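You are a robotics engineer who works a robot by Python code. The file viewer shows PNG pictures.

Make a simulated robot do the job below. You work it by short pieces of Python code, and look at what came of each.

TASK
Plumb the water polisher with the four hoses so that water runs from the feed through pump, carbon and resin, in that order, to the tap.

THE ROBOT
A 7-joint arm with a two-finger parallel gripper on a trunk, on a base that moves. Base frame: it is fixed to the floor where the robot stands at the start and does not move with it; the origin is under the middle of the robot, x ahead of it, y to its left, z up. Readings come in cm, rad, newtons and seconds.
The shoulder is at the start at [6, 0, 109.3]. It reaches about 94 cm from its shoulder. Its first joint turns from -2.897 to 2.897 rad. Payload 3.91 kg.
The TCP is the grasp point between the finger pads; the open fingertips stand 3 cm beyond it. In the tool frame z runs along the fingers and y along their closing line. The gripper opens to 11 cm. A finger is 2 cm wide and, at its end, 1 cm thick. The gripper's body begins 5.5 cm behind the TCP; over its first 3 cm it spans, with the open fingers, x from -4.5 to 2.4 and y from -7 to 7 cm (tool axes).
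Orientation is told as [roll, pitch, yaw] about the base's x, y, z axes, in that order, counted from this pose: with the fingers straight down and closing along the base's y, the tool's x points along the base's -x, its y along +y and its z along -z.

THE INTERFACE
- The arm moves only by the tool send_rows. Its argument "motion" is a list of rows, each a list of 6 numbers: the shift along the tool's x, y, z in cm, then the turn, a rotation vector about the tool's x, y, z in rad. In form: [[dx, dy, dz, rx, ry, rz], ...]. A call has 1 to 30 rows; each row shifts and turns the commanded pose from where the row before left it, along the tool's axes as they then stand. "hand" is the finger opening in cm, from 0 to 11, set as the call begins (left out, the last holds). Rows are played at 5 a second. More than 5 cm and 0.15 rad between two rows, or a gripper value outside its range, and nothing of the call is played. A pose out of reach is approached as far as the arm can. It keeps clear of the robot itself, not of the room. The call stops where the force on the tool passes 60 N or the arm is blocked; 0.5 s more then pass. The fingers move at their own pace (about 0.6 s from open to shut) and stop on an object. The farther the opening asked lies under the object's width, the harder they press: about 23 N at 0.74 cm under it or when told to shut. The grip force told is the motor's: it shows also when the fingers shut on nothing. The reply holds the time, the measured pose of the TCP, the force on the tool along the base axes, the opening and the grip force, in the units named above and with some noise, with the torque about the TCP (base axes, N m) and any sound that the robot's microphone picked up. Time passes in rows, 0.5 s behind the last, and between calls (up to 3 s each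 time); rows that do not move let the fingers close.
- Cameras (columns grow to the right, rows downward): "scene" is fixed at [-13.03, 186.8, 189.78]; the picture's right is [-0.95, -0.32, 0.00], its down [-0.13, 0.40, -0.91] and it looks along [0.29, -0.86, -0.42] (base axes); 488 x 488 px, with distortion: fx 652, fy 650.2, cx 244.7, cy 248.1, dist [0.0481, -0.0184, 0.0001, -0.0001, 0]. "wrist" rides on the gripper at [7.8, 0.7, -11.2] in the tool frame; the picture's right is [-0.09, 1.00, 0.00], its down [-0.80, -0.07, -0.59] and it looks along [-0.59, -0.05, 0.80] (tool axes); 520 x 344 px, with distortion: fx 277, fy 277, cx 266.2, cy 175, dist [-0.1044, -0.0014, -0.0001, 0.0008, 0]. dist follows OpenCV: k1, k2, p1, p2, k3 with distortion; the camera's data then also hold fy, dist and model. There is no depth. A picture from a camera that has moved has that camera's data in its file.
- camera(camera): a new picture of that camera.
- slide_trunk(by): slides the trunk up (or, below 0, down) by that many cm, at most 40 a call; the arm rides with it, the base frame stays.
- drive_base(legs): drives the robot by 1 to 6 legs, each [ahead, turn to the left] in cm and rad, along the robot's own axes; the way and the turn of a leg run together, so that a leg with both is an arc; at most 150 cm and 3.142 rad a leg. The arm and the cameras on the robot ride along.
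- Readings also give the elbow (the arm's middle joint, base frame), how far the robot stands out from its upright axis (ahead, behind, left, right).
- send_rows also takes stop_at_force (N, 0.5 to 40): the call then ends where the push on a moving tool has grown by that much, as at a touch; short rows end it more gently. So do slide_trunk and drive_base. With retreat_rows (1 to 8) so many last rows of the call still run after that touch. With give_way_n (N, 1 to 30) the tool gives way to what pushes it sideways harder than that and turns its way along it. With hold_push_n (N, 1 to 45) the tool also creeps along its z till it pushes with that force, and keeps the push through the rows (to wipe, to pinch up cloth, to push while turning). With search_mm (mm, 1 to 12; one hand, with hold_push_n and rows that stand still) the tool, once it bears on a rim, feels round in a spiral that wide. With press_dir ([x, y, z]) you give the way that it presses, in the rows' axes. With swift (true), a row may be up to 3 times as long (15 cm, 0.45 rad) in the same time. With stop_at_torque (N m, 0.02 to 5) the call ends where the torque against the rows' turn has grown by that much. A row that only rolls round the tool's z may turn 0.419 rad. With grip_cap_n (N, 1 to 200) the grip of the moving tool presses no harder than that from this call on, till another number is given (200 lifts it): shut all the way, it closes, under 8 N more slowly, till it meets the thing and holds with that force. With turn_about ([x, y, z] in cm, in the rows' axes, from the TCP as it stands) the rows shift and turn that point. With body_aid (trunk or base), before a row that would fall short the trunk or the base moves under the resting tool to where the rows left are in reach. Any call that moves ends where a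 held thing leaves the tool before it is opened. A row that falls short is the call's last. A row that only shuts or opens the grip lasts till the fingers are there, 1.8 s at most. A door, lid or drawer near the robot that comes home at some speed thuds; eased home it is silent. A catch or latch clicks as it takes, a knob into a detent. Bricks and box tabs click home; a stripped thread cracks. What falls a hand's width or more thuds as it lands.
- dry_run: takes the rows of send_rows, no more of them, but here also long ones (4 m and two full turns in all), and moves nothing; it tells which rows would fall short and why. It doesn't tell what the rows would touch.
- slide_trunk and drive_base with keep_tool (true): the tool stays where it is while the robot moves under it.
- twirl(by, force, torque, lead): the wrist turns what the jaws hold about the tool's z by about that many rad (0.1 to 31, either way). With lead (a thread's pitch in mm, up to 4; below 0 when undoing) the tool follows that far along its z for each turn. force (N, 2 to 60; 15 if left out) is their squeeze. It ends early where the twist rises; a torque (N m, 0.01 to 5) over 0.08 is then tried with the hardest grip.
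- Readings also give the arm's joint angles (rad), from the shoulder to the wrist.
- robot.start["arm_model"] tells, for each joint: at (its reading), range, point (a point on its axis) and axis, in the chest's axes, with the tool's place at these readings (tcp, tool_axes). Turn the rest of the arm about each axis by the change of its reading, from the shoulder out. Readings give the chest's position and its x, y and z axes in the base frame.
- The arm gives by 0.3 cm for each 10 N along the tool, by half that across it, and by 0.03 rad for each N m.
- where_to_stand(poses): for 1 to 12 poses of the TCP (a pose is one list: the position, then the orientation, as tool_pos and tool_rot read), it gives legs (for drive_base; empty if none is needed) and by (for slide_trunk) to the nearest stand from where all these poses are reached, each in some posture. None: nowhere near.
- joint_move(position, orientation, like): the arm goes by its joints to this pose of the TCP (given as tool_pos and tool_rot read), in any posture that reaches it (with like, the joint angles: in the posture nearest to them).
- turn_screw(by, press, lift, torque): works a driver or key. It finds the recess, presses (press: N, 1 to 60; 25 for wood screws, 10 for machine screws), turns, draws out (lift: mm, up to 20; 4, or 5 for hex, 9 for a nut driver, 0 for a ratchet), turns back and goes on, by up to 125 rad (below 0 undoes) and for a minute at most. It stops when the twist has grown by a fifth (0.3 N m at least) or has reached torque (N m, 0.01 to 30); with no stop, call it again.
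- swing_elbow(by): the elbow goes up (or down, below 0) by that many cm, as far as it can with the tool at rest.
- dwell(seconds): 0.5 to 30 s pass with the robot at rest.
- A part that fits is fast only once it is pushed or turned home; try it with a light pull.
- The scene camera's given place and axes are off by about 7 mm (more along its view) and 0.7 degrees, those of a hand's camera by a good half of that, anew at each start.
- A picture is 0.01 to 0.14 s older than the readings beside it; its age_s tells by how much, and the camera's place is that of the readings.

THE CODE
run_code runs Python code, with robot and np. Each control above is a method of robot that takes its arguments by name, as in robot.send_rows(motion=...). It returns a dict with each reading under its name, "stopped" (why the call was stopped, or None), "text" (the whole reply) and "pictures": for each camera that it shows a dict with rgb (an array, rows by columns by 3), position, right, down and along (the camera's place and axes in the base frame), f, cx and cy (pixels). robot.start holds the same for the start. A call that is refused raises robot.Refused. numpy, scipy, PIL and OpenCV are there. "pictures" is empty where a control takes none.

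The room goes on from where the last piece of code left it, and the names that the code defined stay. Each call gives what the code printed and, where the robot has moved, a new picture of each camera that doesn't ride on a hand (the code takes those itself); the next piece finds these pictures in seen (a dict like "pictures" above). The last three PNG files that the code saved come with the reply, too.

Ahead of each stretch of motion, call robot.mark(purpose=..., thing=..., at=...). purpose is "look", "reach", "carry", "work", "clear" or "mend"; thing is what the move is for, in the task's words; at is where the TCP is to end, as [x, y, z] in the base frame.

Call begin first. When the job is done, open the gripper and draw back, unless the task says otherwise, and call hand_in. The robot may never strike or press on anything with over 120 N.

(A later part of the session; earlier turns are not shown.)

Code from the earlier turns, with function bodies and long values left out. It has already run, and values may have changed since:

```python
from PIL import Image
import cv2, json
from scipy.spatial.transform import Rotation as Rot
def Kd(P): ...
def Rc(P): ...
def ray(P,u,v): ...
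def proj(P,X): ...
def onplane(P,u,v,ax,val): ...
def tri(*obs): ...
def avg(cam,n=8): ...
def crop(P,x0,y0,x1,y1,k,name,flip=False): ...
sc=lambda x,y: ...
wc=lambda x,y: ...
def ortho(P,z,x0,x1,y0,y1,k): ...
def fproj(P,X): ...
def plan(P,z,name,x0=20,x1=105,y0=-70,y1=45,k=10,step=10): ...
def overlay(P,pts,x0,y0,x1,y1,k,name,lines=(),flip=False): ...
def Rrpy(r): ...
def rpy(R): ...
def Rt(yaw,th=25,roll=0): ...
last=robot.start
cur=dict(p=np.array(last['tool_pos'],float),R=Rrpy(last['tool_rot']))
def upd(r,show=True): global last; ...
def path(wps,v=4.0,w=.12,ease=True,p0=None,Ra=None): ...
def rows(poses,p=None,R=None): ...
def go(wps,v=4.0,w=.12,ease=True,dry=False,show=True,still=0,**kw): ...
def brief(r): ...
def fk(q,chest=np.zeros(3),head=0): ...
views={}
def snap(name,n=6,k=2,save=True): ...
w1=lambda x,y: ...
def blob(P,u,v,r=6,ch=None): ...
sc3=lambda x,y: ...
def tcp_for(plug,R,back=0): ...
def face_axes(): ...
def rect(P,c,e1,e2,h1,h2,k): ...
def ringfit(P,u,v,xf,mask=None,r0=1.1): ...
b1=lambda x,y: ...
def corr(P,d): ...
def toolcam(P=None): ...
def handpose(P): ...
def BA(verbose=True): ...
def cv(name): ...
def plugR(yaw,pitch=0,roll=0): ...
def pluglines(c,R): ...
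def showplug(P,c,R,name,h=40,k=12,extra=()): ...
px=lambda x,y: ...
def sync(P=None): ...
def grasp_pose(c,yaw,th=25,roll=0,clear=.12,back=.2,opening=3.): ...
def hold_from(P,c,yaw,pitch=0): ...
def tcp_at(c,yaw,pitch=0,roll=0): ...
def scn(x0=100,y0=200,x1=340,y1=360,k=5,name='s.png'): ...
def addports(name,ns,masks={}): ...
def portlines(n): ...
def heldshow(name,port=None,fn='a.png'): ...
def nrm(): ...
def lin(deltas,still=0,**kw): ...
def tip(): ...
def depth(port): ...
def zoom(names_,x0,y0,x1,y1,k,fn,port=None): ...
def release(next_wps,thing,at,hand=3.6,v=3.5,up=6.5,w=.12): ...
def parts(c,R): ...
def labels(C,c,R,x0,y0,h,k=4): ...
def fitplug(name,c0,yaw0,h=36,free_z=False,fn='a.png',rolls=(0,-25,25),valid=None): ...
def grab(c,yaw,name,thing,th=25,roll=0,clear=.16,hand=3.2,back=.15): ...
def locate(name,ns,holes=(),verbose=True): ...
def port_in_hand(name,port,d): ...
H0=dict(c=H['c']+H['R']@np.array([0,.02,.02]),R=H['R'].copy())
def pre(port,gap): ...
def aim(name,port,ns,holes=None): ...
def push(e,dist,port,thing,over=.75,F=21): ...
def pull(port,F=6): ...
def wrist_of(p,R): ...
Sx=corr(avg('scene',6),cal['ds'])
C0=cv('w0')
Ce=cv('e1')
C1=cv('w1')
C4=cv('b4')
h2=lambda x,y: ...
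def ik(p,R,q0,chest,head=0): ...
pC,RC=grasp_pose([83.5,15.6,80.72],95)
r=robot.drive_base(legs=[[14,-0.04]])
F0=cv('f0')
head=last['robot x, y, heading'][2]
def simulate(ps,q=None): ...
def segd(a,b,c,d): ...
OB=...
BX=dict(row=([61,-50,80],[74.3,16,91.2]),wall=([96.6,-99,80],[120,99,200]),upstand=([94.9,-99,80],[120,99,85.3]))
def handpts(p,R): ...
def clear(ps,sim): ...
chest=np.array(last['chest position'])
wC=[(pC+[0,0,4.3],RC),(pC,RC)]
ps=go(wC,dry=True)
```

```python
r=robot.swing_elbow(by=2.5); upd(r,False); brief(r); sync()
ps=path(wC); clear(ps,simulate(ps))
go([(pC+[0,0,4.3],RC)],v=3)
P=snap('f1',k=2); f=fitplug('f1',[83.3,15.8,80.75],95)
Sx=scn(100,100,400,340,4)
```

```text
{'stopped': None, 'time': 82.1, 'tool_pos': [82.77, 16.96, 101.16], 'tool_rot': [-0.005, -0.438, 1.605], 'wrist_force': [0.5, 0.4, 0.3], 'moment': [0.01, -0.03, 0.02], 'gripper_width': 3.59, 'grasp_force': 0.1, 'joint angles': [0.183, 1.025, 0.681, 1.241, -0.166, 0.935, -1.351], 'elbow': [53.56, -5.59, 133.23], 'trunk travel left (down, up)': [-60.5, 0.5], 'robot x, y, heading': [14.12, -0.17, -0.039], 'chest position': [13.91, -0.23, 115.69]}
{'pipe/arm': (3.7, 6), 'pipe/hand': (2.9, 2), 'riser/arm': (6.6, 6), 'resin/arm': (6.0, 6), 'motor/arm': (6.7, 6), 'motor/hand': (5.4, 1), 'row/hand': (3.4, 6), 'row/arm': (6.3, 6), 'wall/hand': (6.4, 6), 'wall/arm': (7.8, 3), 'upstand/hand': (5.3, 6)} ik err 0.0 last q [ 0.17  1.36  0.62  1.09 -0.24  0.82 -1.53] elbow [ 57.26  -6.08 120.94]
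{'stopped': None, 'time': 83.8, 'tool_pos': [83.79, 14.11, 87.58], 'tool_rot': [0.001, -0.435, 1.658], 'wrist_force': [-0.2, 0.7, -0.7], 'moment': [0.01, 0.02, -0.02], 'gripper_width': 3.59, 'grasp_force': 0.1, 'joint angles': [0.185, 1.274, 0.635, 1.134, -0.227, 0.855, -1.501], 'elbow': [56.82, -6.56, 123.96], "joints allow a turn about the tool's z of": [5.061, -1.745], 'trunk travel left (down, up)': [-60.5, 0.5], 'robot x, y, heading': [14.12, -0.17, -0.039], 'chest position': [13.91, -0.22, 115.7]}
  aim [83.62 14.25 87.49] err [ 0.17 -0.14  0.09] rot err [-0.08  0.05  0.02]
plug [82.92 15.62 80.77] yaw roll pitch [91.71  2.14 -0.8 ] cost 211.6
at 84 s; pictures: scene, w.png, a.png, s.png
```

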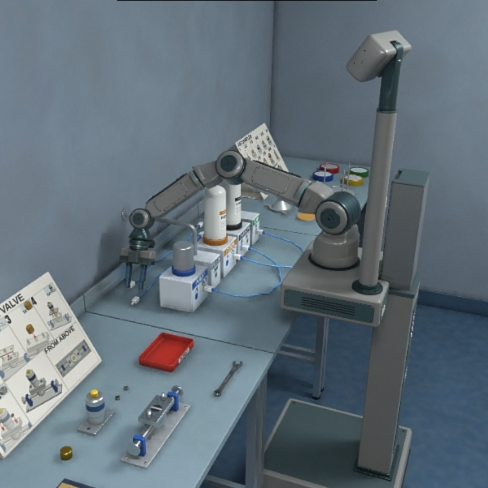

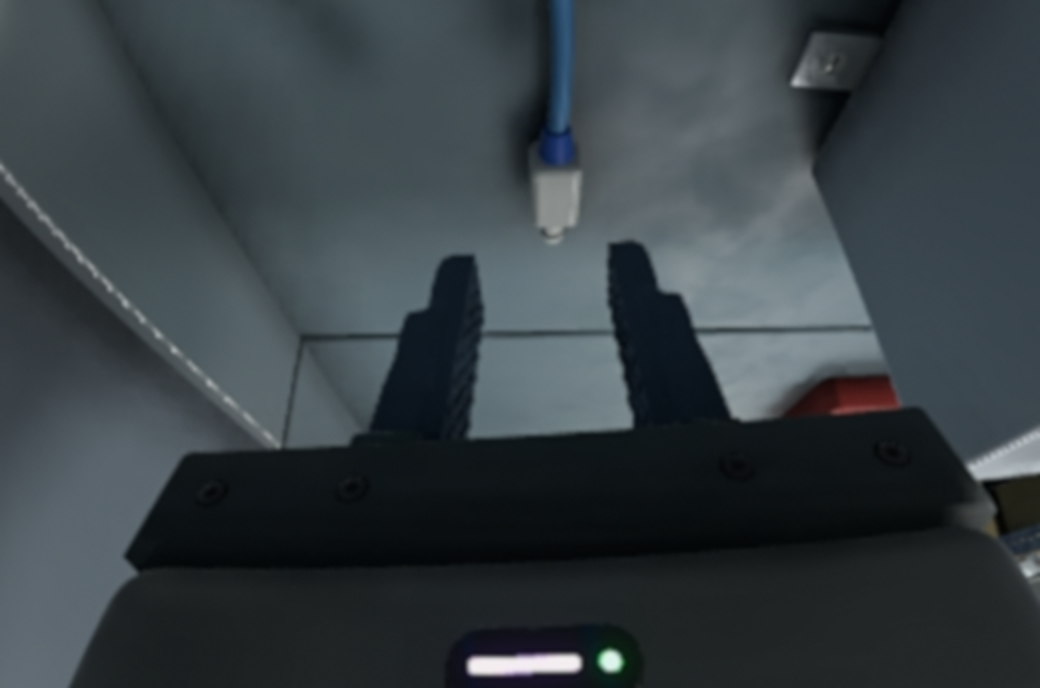

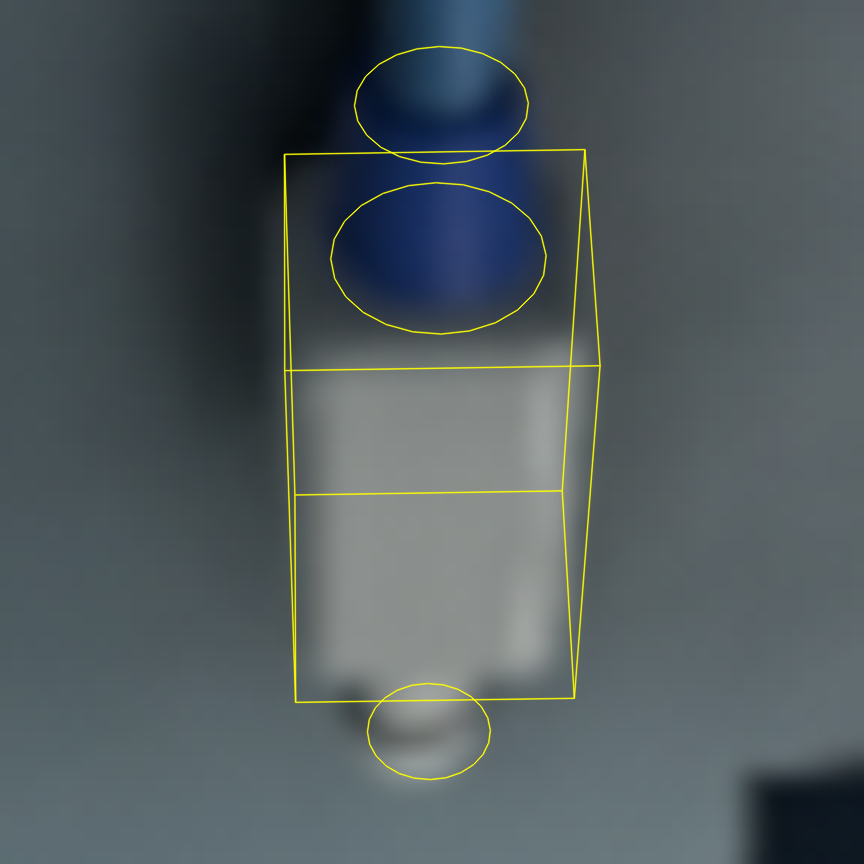

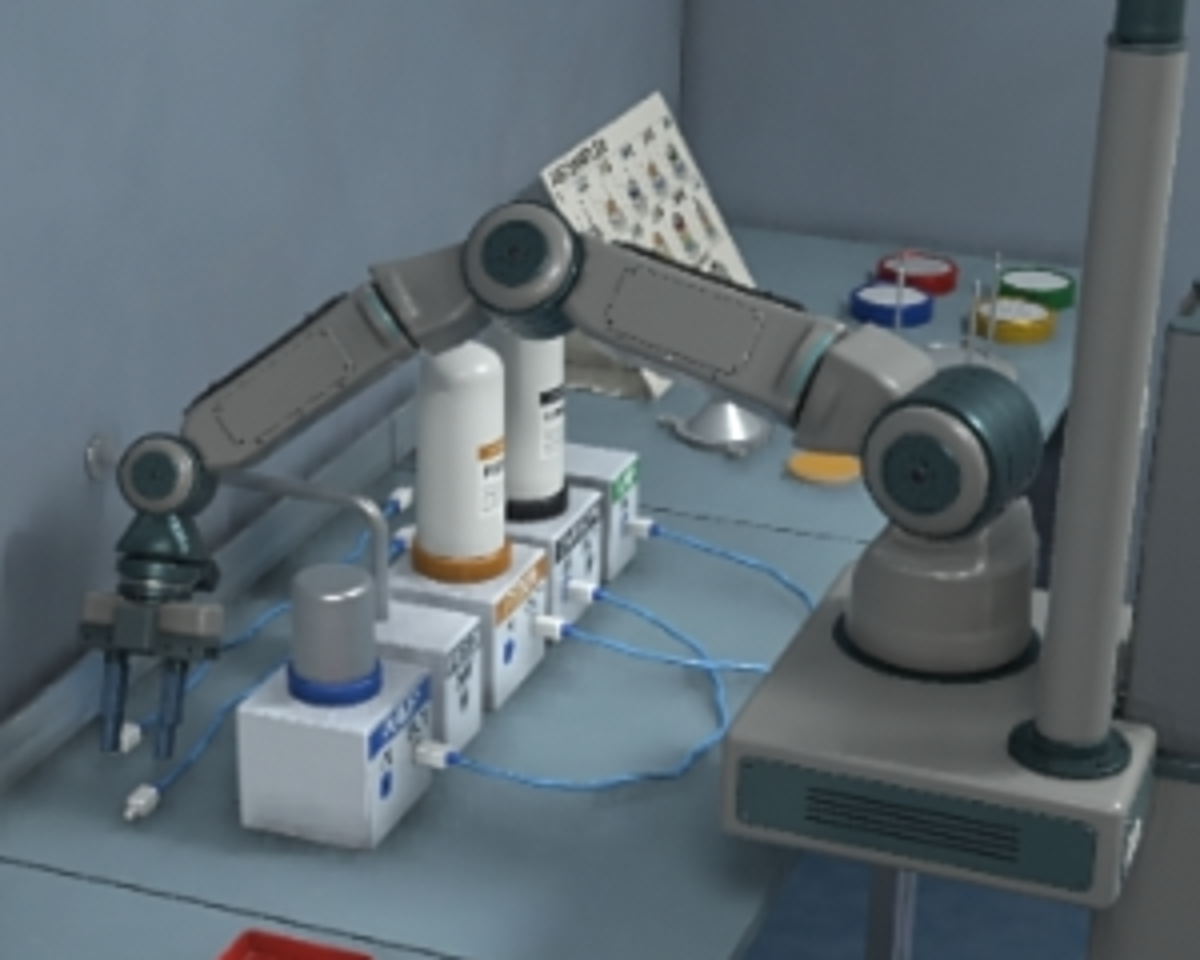

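```python
sync(views['f1'])
ok=grab(f[0],91.3,'f2',"left plug of the third hose",back=.12)
H=dict(c=H0['c'].copy(),R=H0['R'].copy())
zoom(['b3','c2','f2'],245,105,300,180,9,'a.png')
OB['card']=([76,50.5,80],[89,50.5,107],.5)
w1_=[tcp_at([83,18.5,84.5],91),tcp_at([82.5,29,93],91),tcp_at([80.5,38,106],90),tcp_at([76,40,123],88),tcp_at([66,39,138],80)]
w2_=[tcp_at([56,30,140],55),tcp_at([54,0,140],40),tcp_at([53,-46,139],35)]
ps=go(w1_,v=3.5,dry=True); clear(ps,simulate(ps))
ps=path(w1_+w2_,v=12,w=.4); print(robot.dry_run(motion=rows(ps))['text'])
```

```text
aim [82.95 14.35 83.23] err [ 0.07  0.12 -0.1 ] rot err [-0.08  0.1   0.42]
  stopped None [0.8, 0.4, -0.6] [83.02, 14.47, 83.13] [82.91 14.49 83.27]
{'stopped': None, 'time': 86.6, 'tool_pos': [83.04, 14.45, 83.11], 'tool_rot': [0.001, -0.435, 1.594], 'wrist_force': [0.0, 0.4, 0.5], 'mean force': [0.12, -0.36, 0.17], 'moment': [-0.03, -0.03, 0.0], 'gripper_width': 1.49, 'grasp_force': 22.5, 'joint angles': [0.176, 1.326, 0.607, 1.162, -0.227, 0.749, -1.464], 'elbow': [57.07, -6.24, 122.15], "joints allow a turn about the tool's z of": [5.061, -1.92], 'trunk travel left (down, up)': [-60.5, 0.5], 'robot x, y, heading': [14.12, -0.17, -0.039], 'chest position': [13.91, -0.23, 115.69]}
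22 every row is in reach
{'pipe/arm': (4.8, 0), 'pipe/hand': (7.7, 1), 'riser/arm': (7.8, 0), 'resin/arm': (7.2, 0), 'motor/arm': (6.4, 0), 'motor/hand': (5.0, 1), 'row/hand': (2.8, 0), 'row/arm': (6.0, 0), 'wall/hand': (7.4, 0), 'upstand/hand': (6.6, 0)} ik err 0.0 last q [-0.27  0.5   0.67  0.94 -0.05  1.42 -0.62] elbow [ 39.44   6.64 148.09]
every row is in reach
at 87 s; pictures: scene, w.png, a.png
```

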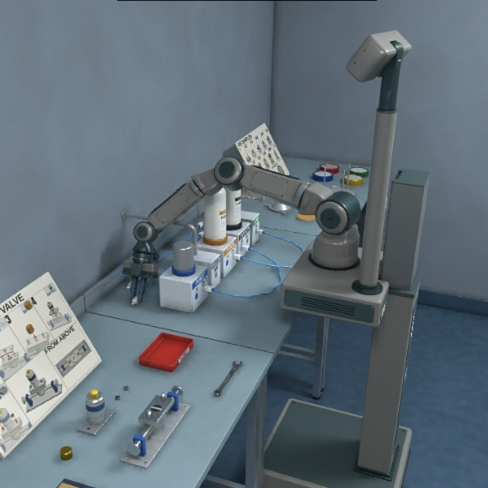

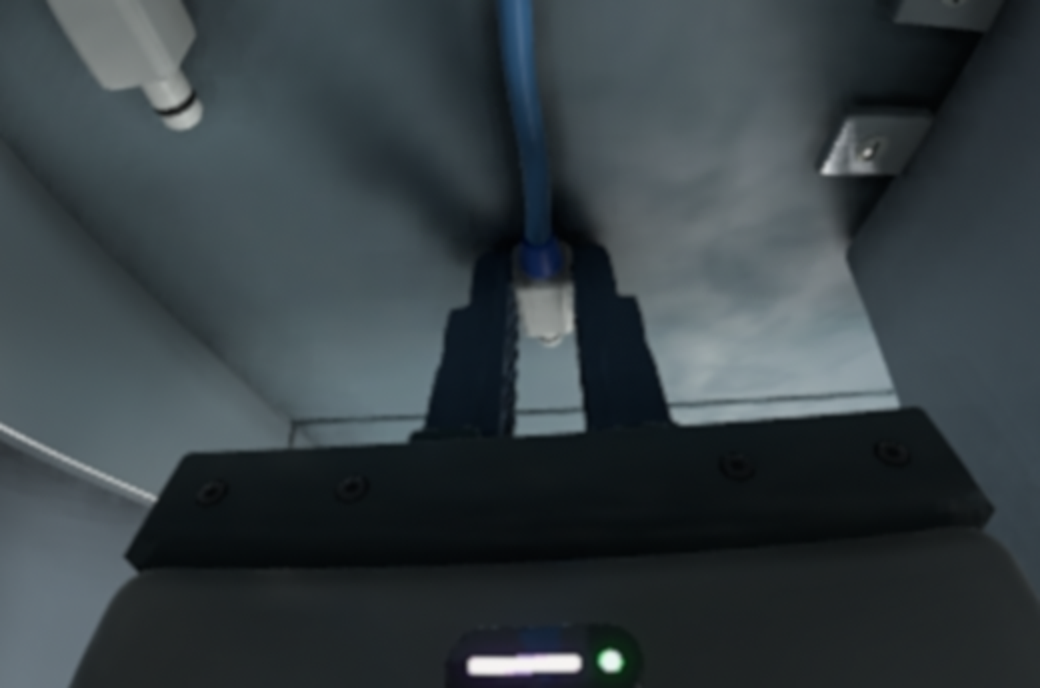

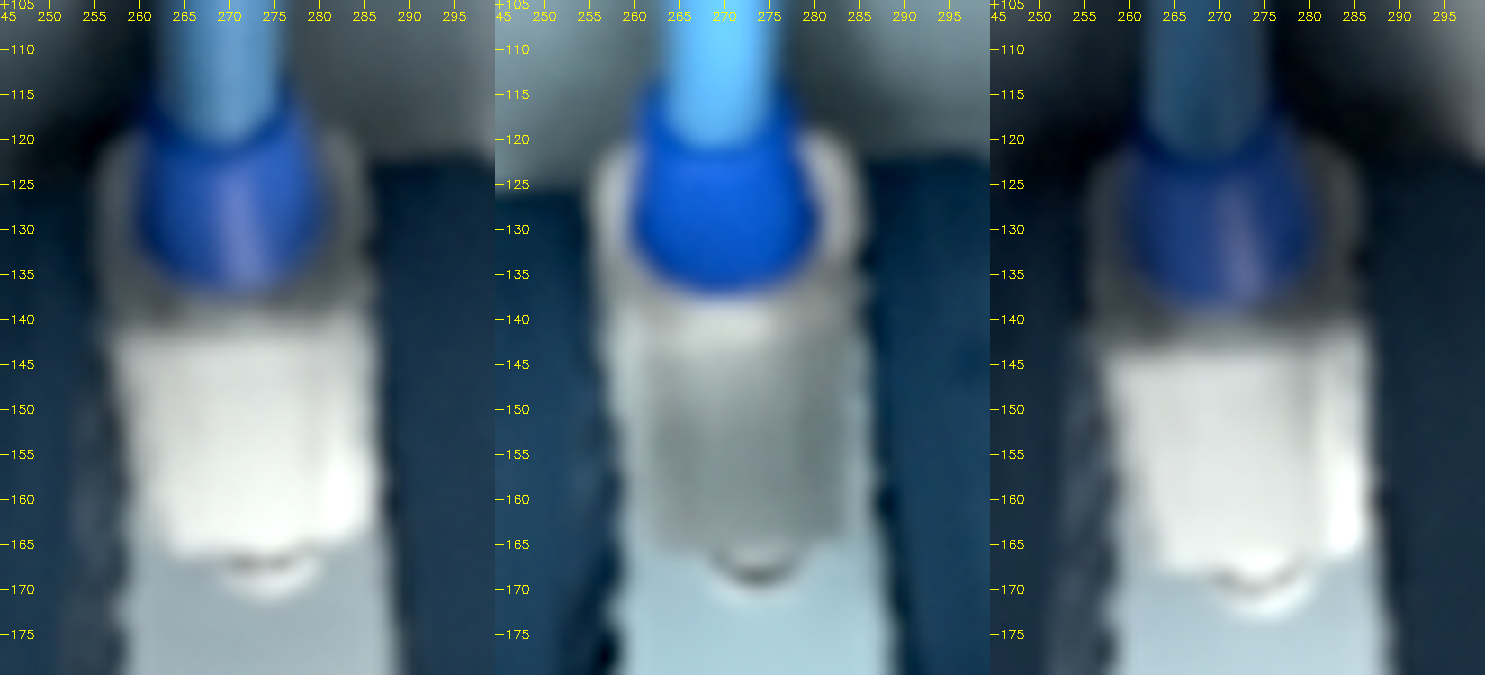

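```python
H=dict(c=H0['c']+H0['R']@np.array([.05,0,.1]),R=H0['R'].copy())
robot.mark(purpose="carry",thing="third hose, out from behind the modules to resin IN",at=pre('res_in',-1.1)[0].tolist())
go(w1_[:4],v=3.2); sync()
Sx=scn(40,110,300,370,4)
```

```text
{'stopped': None, 'time': 90.7, 'tool_pos': [75.98, 38.78, 125.6], 'tool_rot': [-0.009, -0.444, 1.542], 'wrist_force': [-1.1, -0.8, -1.1], 'moment': [0.01, -0.01, 0.02], 'gripper_width': 1.49, 'grasp_force': 23.6, 'joint angles': [-0.274, 0.796, 0.635, 0.869, -0.108, 1.281, -0.88], 'elbow': [47.96, 8.52, 140.29], "joints allow a turn about the tool's z of": [4.189, -2.269], 'trunk travel left (down, up)': [-60.5, 0.5], 'robot x, y, heading': [14.12, -0.17, -0.039], 'chest position': [13.92, -0.21, 115.69]}
  aim [ 76.    38.75 125.51] err [-0.02  0.03  0.09] rot err [ 0.07 -0.23  0.19]
at 91 s; pictures: scene, s.png
```

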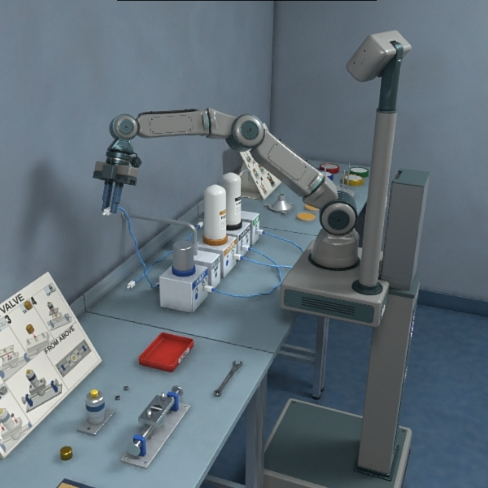

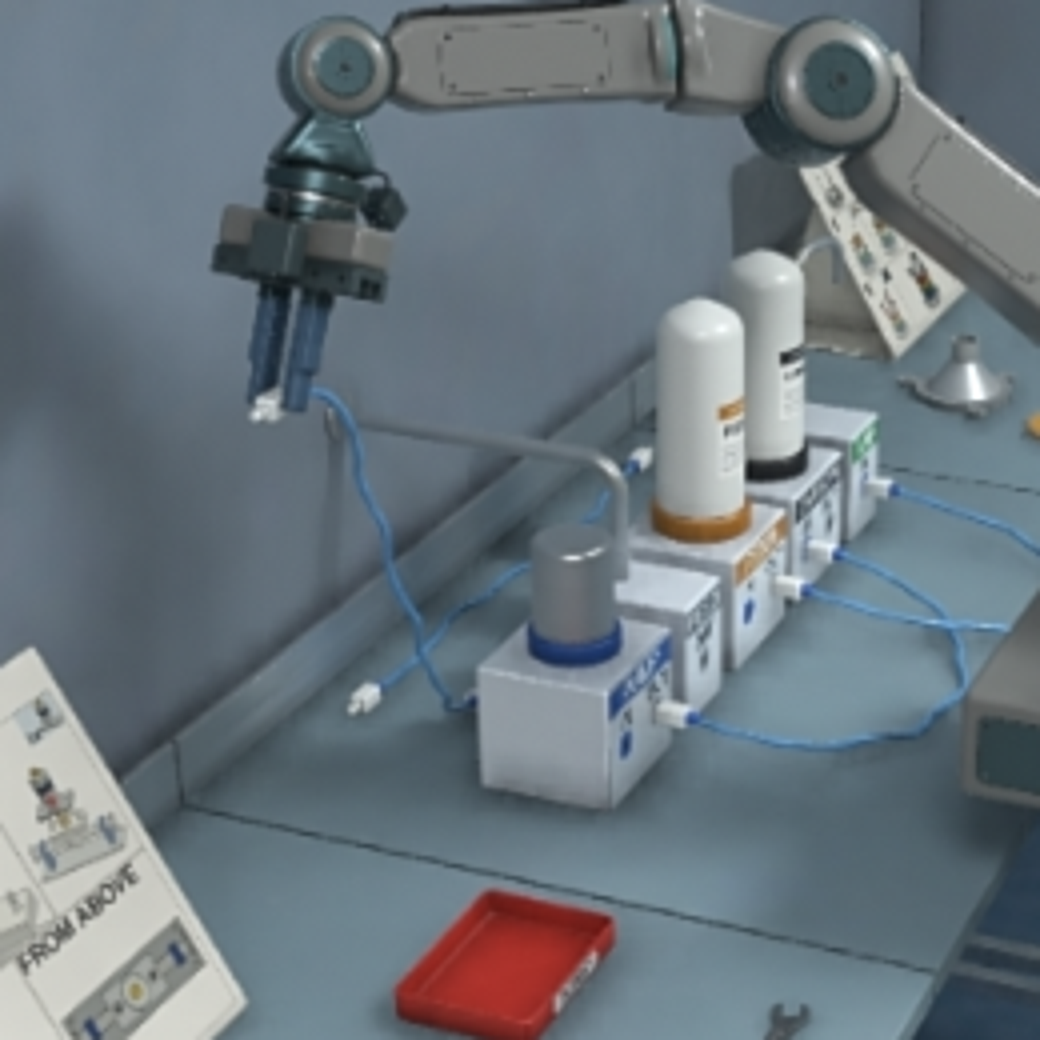

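```python
wp=[tcp_at([72,41.5,132],88),tcp_at([66,41,139],85),tcp_at([57,36,141],68)]
ps=go(wp,v=2.6,dry=True)
go(wp,v=2.6); sync()
Sx=scn(60,70,320,370,4)
```

```text
14 every row is in reach
{'stopped': None, 'time': 94.1, 'tool_pos': [56.56, 34.99, 143.58], 'tool_rot': [-0.002, -0.443, 1.187], 'wrist_force': [-0.3, -0.4, 0.0], 'moment': [0.02, 0.01, -0.04], 'gripper_width': 1.49, 'grasp_force': 23.6, 'joint angles': [-0.211, 0.162, 0.618, 1.279, 0.084, 1.323, -0.424], 'elbow': [28.69, 3.58, 152.77], "joints allow a turn about the tool's z of": [3.491, -2.618], 'trunk travel left (down, up)': [-60.5, 0.5], 'robot x, y, heading': [14.12, -0.17, -0.039], 'chest position': [13.91, -0.2, 115.69]}
  aim [ 56.56  34.77 143.41] err [0.   0.22 0.17] rot err [0.07 0.12 0.02]
at 94 s; pictures: scene, s.png
```

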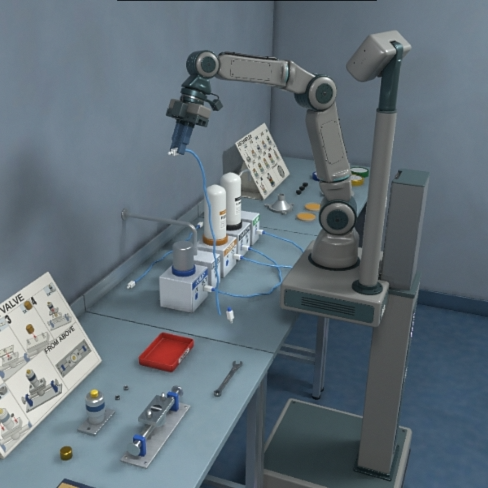

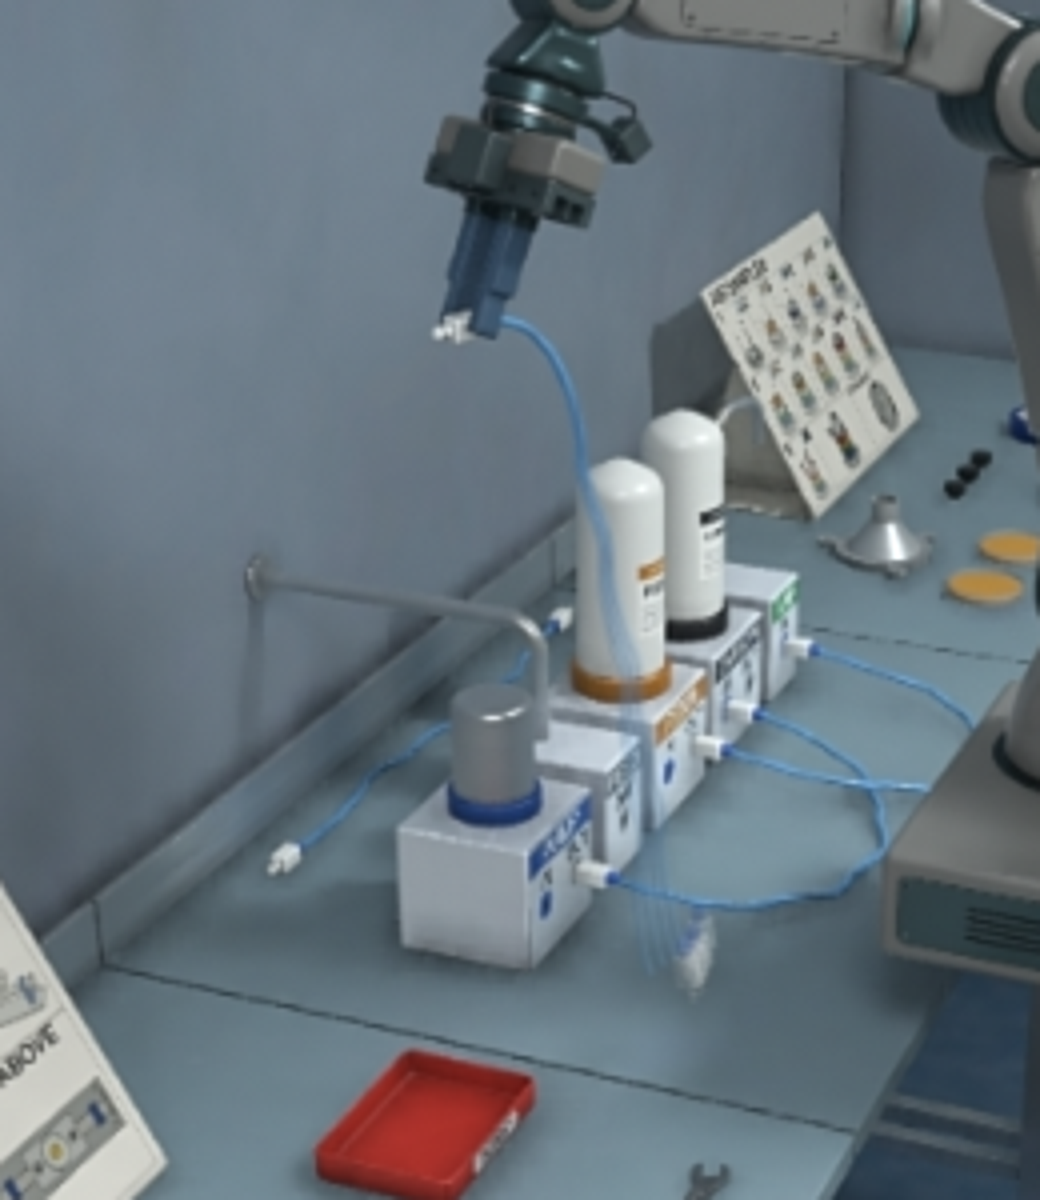

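```python
ims=[]
for i in range(8):
    Q=robot.camera(camera="scene")['pictures']['scene']; ims.append(cv2.resize(Q['rgb'][230:345,185:260],None,fx=4,fy=4,interpolation=cv2.INTER_CUBIC))
Image.fromarray(np.vstack([np.hstack(ims[:4]),np.hstack(ims[4:])])).save('a.png')
```

```text
at 98 s; pictures: a.png
```

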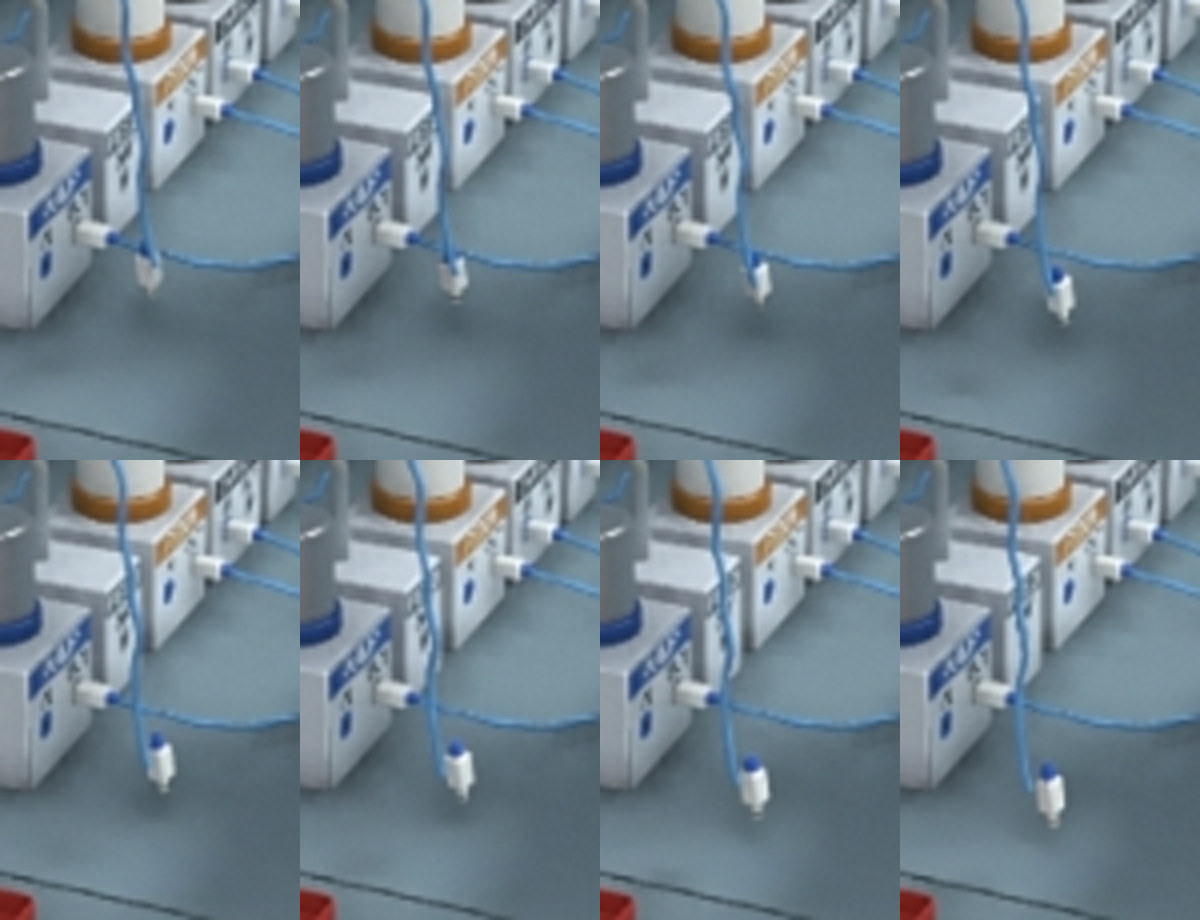

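```python
def shaped(ps,k=7):
    P=np.array([cur['p']]*(k-1)+[a for a,b in ps]+[ps[-1][0]]*(k-1)); Q=Rot.from_matrix(np.array([cur['R']]*(k-1)+[b for a,b in ps]+[ps[-1][1]]*(k-1)))
    return [(P[i:i+k].mean(0),Q[i:i+k].mean().as_matrix()) for i in range(len(P)-k+1)]
def run(ps,**kw):
    m=rows(ps); print(len(m),'rows')
    for i in range(0,len(m),30):
        r=robot.send_rows(motion=m[i:i+30],**kw); upd(r,False)
        if r['stopped']: break
    brief(r); sync(); print('  aim',ps[-1][0],'got',cur['p']); return r
sync()
ps=shaped(path([tcp_at([54,24,145],42),tcp_at([54,-10,145],32),tcp_at([50.5,-49,142],40)],v=4,ease=False))
print(len(ps),robot.dry_run(motion=rows(ps)[:30])['text'])
run(ps)
ims=[]
for i in range(8):
    Q=robot.camera(camera="scene")['pictures']['scene']; ims.append(cv2.resize(Q['rgb'][160:275,245:320],None,fx=4,fy=4,interpolation=cv2.INTER_CUBIC))
Image.fromarray(np.vstack([np.hstack(ims[:4]),np.hstack(ims[4:])])).save('a.png')
P=snap('f3',n=1,k=2)
print(fproj(Sx,[[42,-57,80],[42,-57,86]]))
```

```text
29 would fall short: row 26, 27, 28 (row 26: joint 6 at its end (1 is at the shoulder); short by 2.0 cm and 0.017 rad; no clear posture reaches the last pose from here; it does with the tool turned by [-0.367, -0.297, -0.227] rad about the base axes; with body_aid the robot looks for a place from which the rows are in reach)
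29 rows
{'stopped': None, 'time': 107.0, 'tool_pos': [49.72, -44.72, 145.1], 'tool_rot': [-0.015, -0.444, 0.665], 'wrist_force': [-0.2, -0.1, -1.3], 'moment': [0.02, 0.0, 0.01], 'gripper_width': 1.49, 'grasp_force': 23.0, 'joint angles': [1.3, 0.62, 0.588, 0.562, 0.127, 2.002, -1.454], 'elbow': [27.79, -24.15, 144.99], 'out of reach, approached as far as the arm can': 'row 26 (row 26: joint 6 at its end (1 is at the shoulder); short by 2.0 cm and 0.017 rad)', "joints allow a turn about the tool's z of": [4.538, -1.745], 'trunk travel left (down, up)': [-60.5, 0.5], 'robot x, y, heading': [14.12, -0.17, -0.039], 'chest position': [14.01, -0.23, 116.16]}
  aim [ 49.53 -49.88 144.41] got [ 49.74 -44.83 145.03]
[[306.51 237.11]
 [307.23 223.83]]
at 108 s; pictures: scene, a.png, w.png
```

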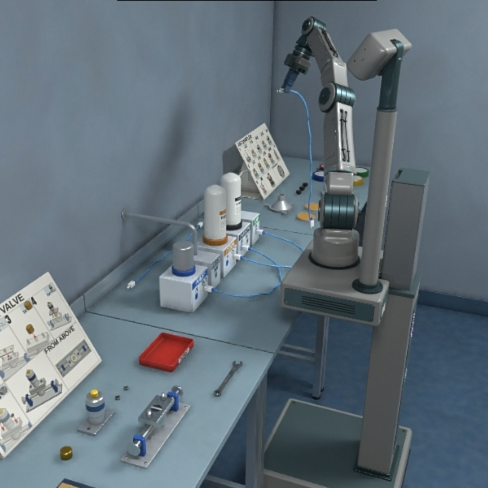

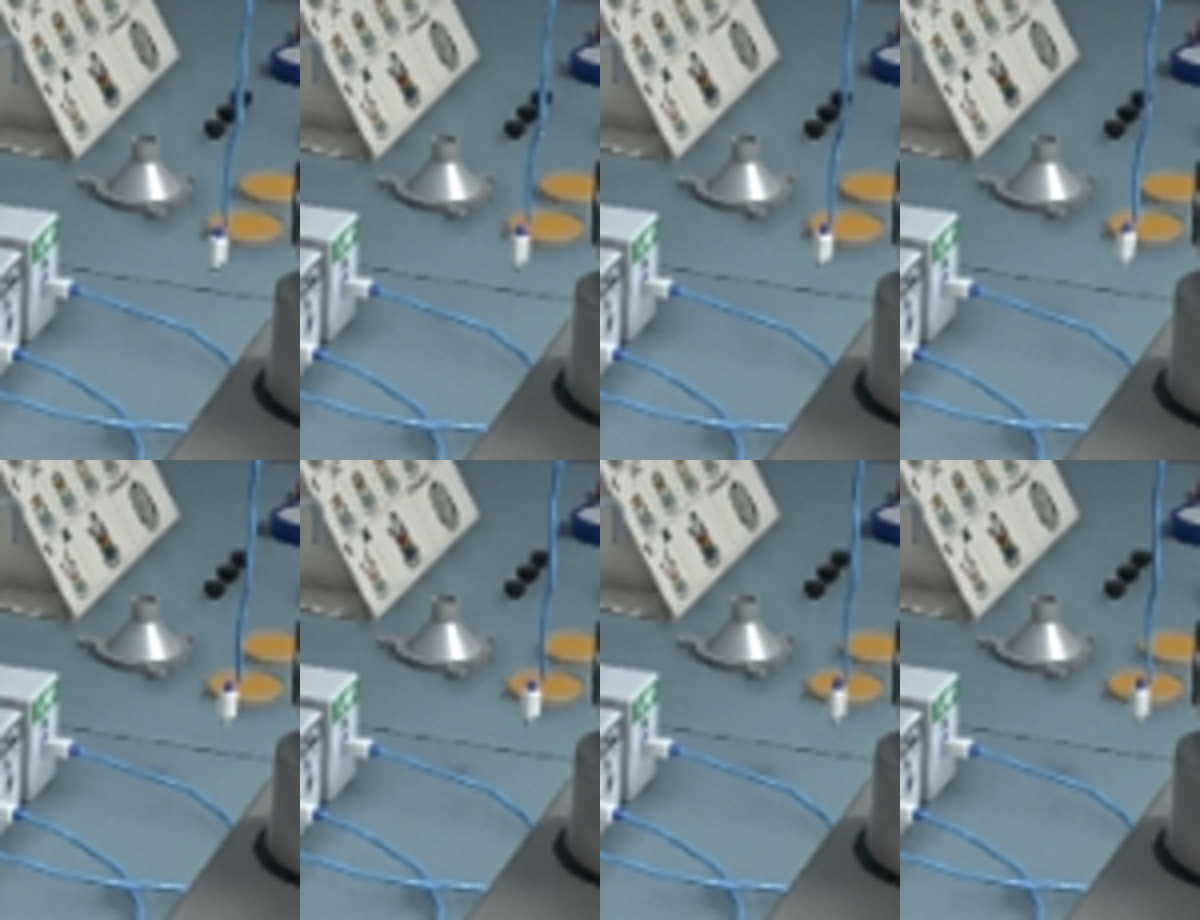

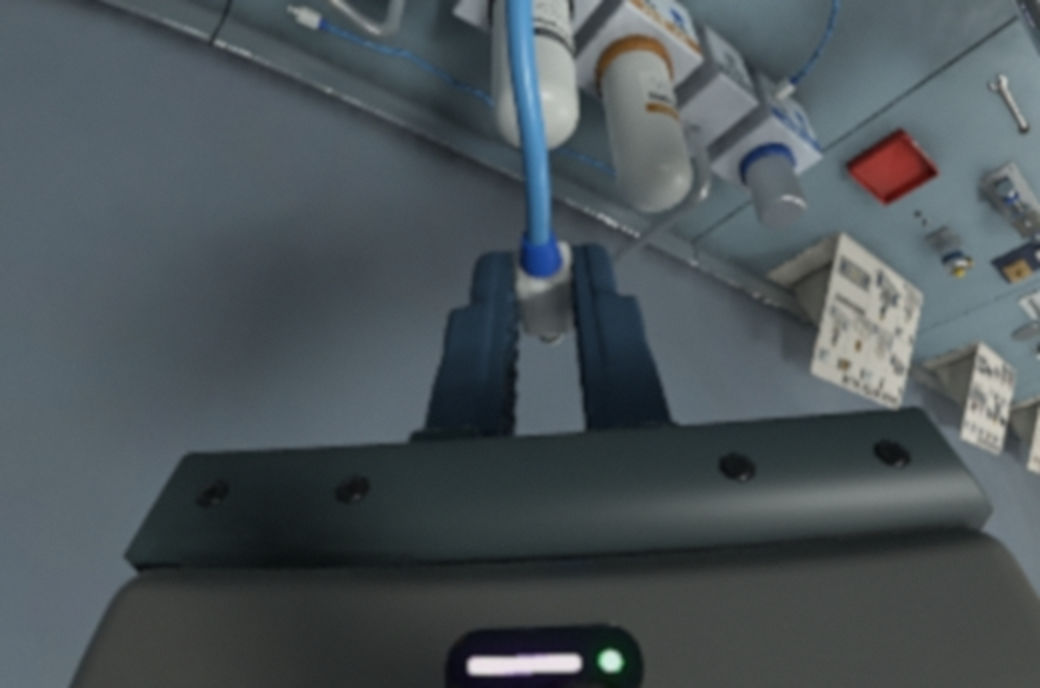

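```python
chest=np.array(last['chest position'])
wp=[tcp_at([51,-46,137],36),tcp_at([51.5,-44.5,131],34),tcp_at([52,-38,122],28),tcp_at([52.5,-31,113],22)]
t=robot.dry_run(motion=rows(path(wp,v=2.6)))['text']; print(t)
if 'every row' in t:
    go(wp,v=2.6); sync()
Sx=scn(200,130,380,310,6); plan(Sx,80.7,'p.png',y0=-85,y1=30)
```

```text
every row is in reach
{'stopped': None, 'time': 113.7, 'tool_pos': [51.28, -31.31, 115.36], 'tool_rot': [-0.005, -0.438, 0.384], 'wrist_force': [-0.5, -1.5, 0.1], 'moment': [-0.01, 0.01, -0.02], 'gripper_width': 1.49, 'grasp_force': 22.9, 'joint angles': [1.511, 0.246, 0.66, 2.032, 0.372, 0.82, -1.538], 'elbow': [22.37, -12.74, 152.38], "joints allow a turn about the tool's z of": [4.712, -2.793], 'trunk travel left (down, up)': [-60.5, 0.5], 'robot x, y, heading': [14.12, -0.17, -0.039], 'chest position': [13.95, -0.27, 116.06]}
  aim [ 51.31 -31.53 115.41] err [-0.03  0.22 -0.05] rot err [-0.12  0.24 -0.06]
at 114 s; pictures: scene, s.png, p.png
```

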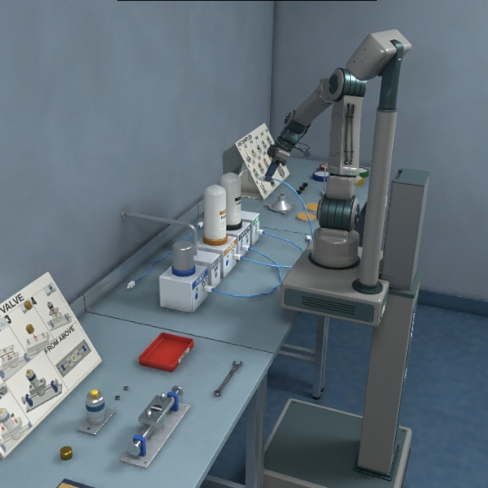

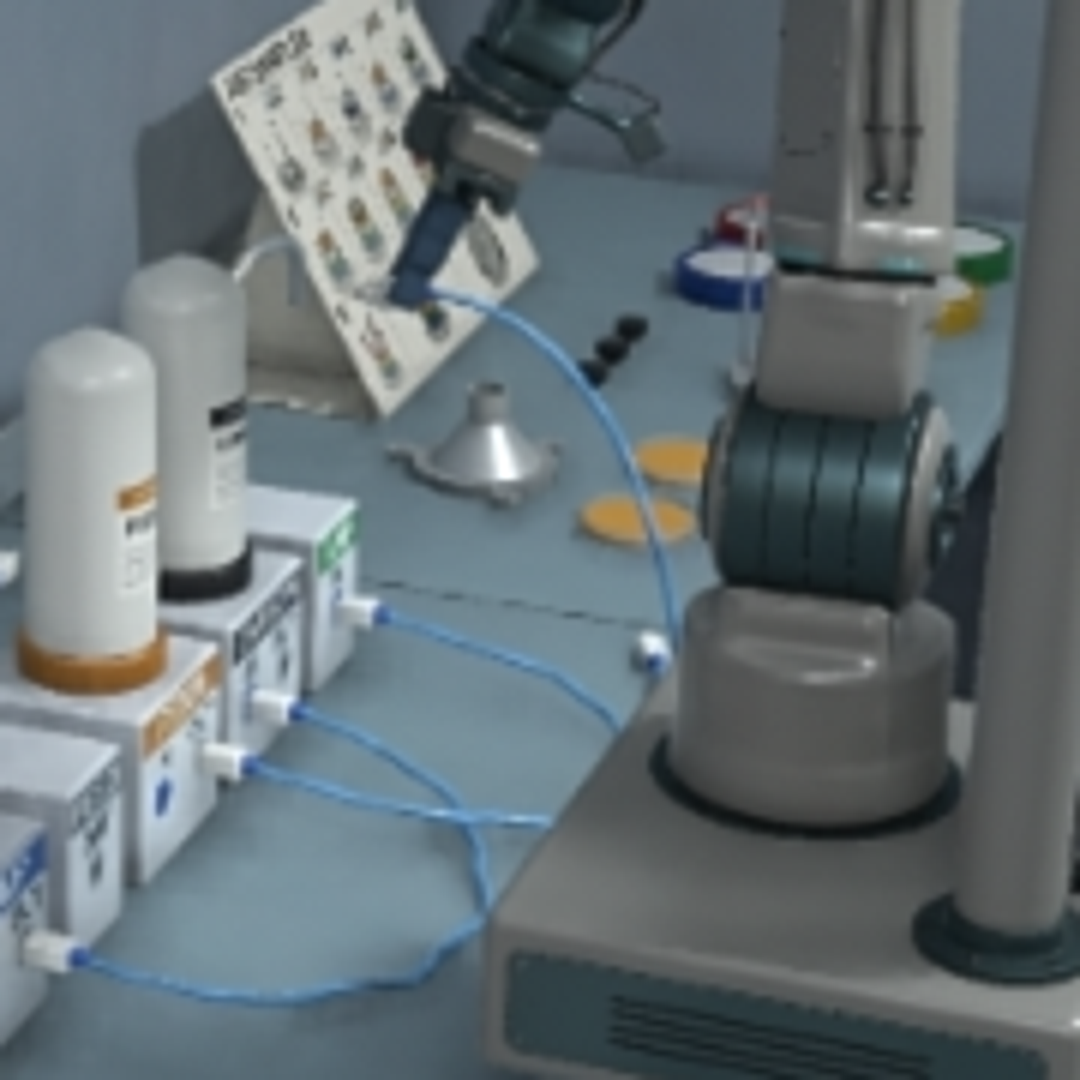

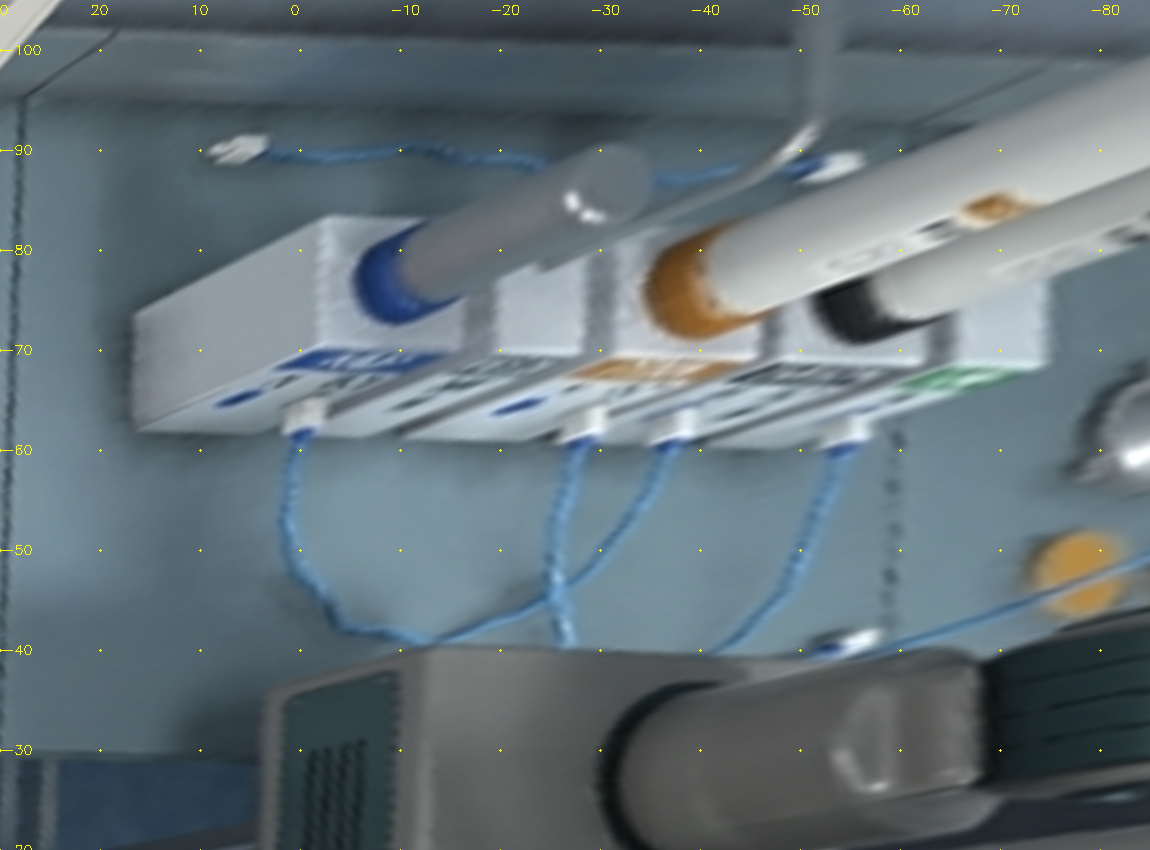

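```python
wp=[tcp_at([54,-22,102],14),tcp_at([55.8,-15.5,91],4),pre('res_in',1.8)]
ps=path(wp,v=3); t=robot.dry_run(motion=rows(ps))['text']; print(t); clear(ps,simulate(ps))
if 'every row' in t:
    go(wp,v=3)
    P=snap('f4',n=10,k=2); sync(P)
    zoom(['b5','c3','f4'],245,105,300,200,9,'a.png')
    Sx=scn()
```

```text
every row is in reach
{'resin/hand': (6.7, 10), 'row/hand': (3.0, 12)} ik err 0.0 last q [ 1.11  0.98  0.73  2.46  0.54 -0.58 -1.28] elbow [ 35.92 -29.57 135.08]
{'stopped': None, 'time': 116.7, 'tool_pos': [55.77, -13.85, 87.08], 'tool_rot': [-0.009, -0.448, -0.026], 'wrist_force': [0.0, 0.0, 0.4], 'moment': [-0.01, -0.01, 0.0], 'gripper_width': 1.49, 'grasp_force': 23.0, 'joint angles': [1.119, 0.986, 0.74, 2.459, 0.543, -0.599, -1.288], 'elbow': [35.58, -30.0, 134.78], "joints allow a turn about the tool's z of": [5.411, -4.538], 'trunk travel left (down, up)': [-60.5, 0.5], 'robot x, y, heading': [14.12, -0.17, -0.039], 'chest position': [13.96, -0.28, 116.05]}
  aim [ 55.73 -13.9   87.2 ] err [ 0.04  0.05 -0.12] rot err [-0.23 -0.3  -0.19]
at 117 s; pictures: scene, w.png, a.png, s.png
```

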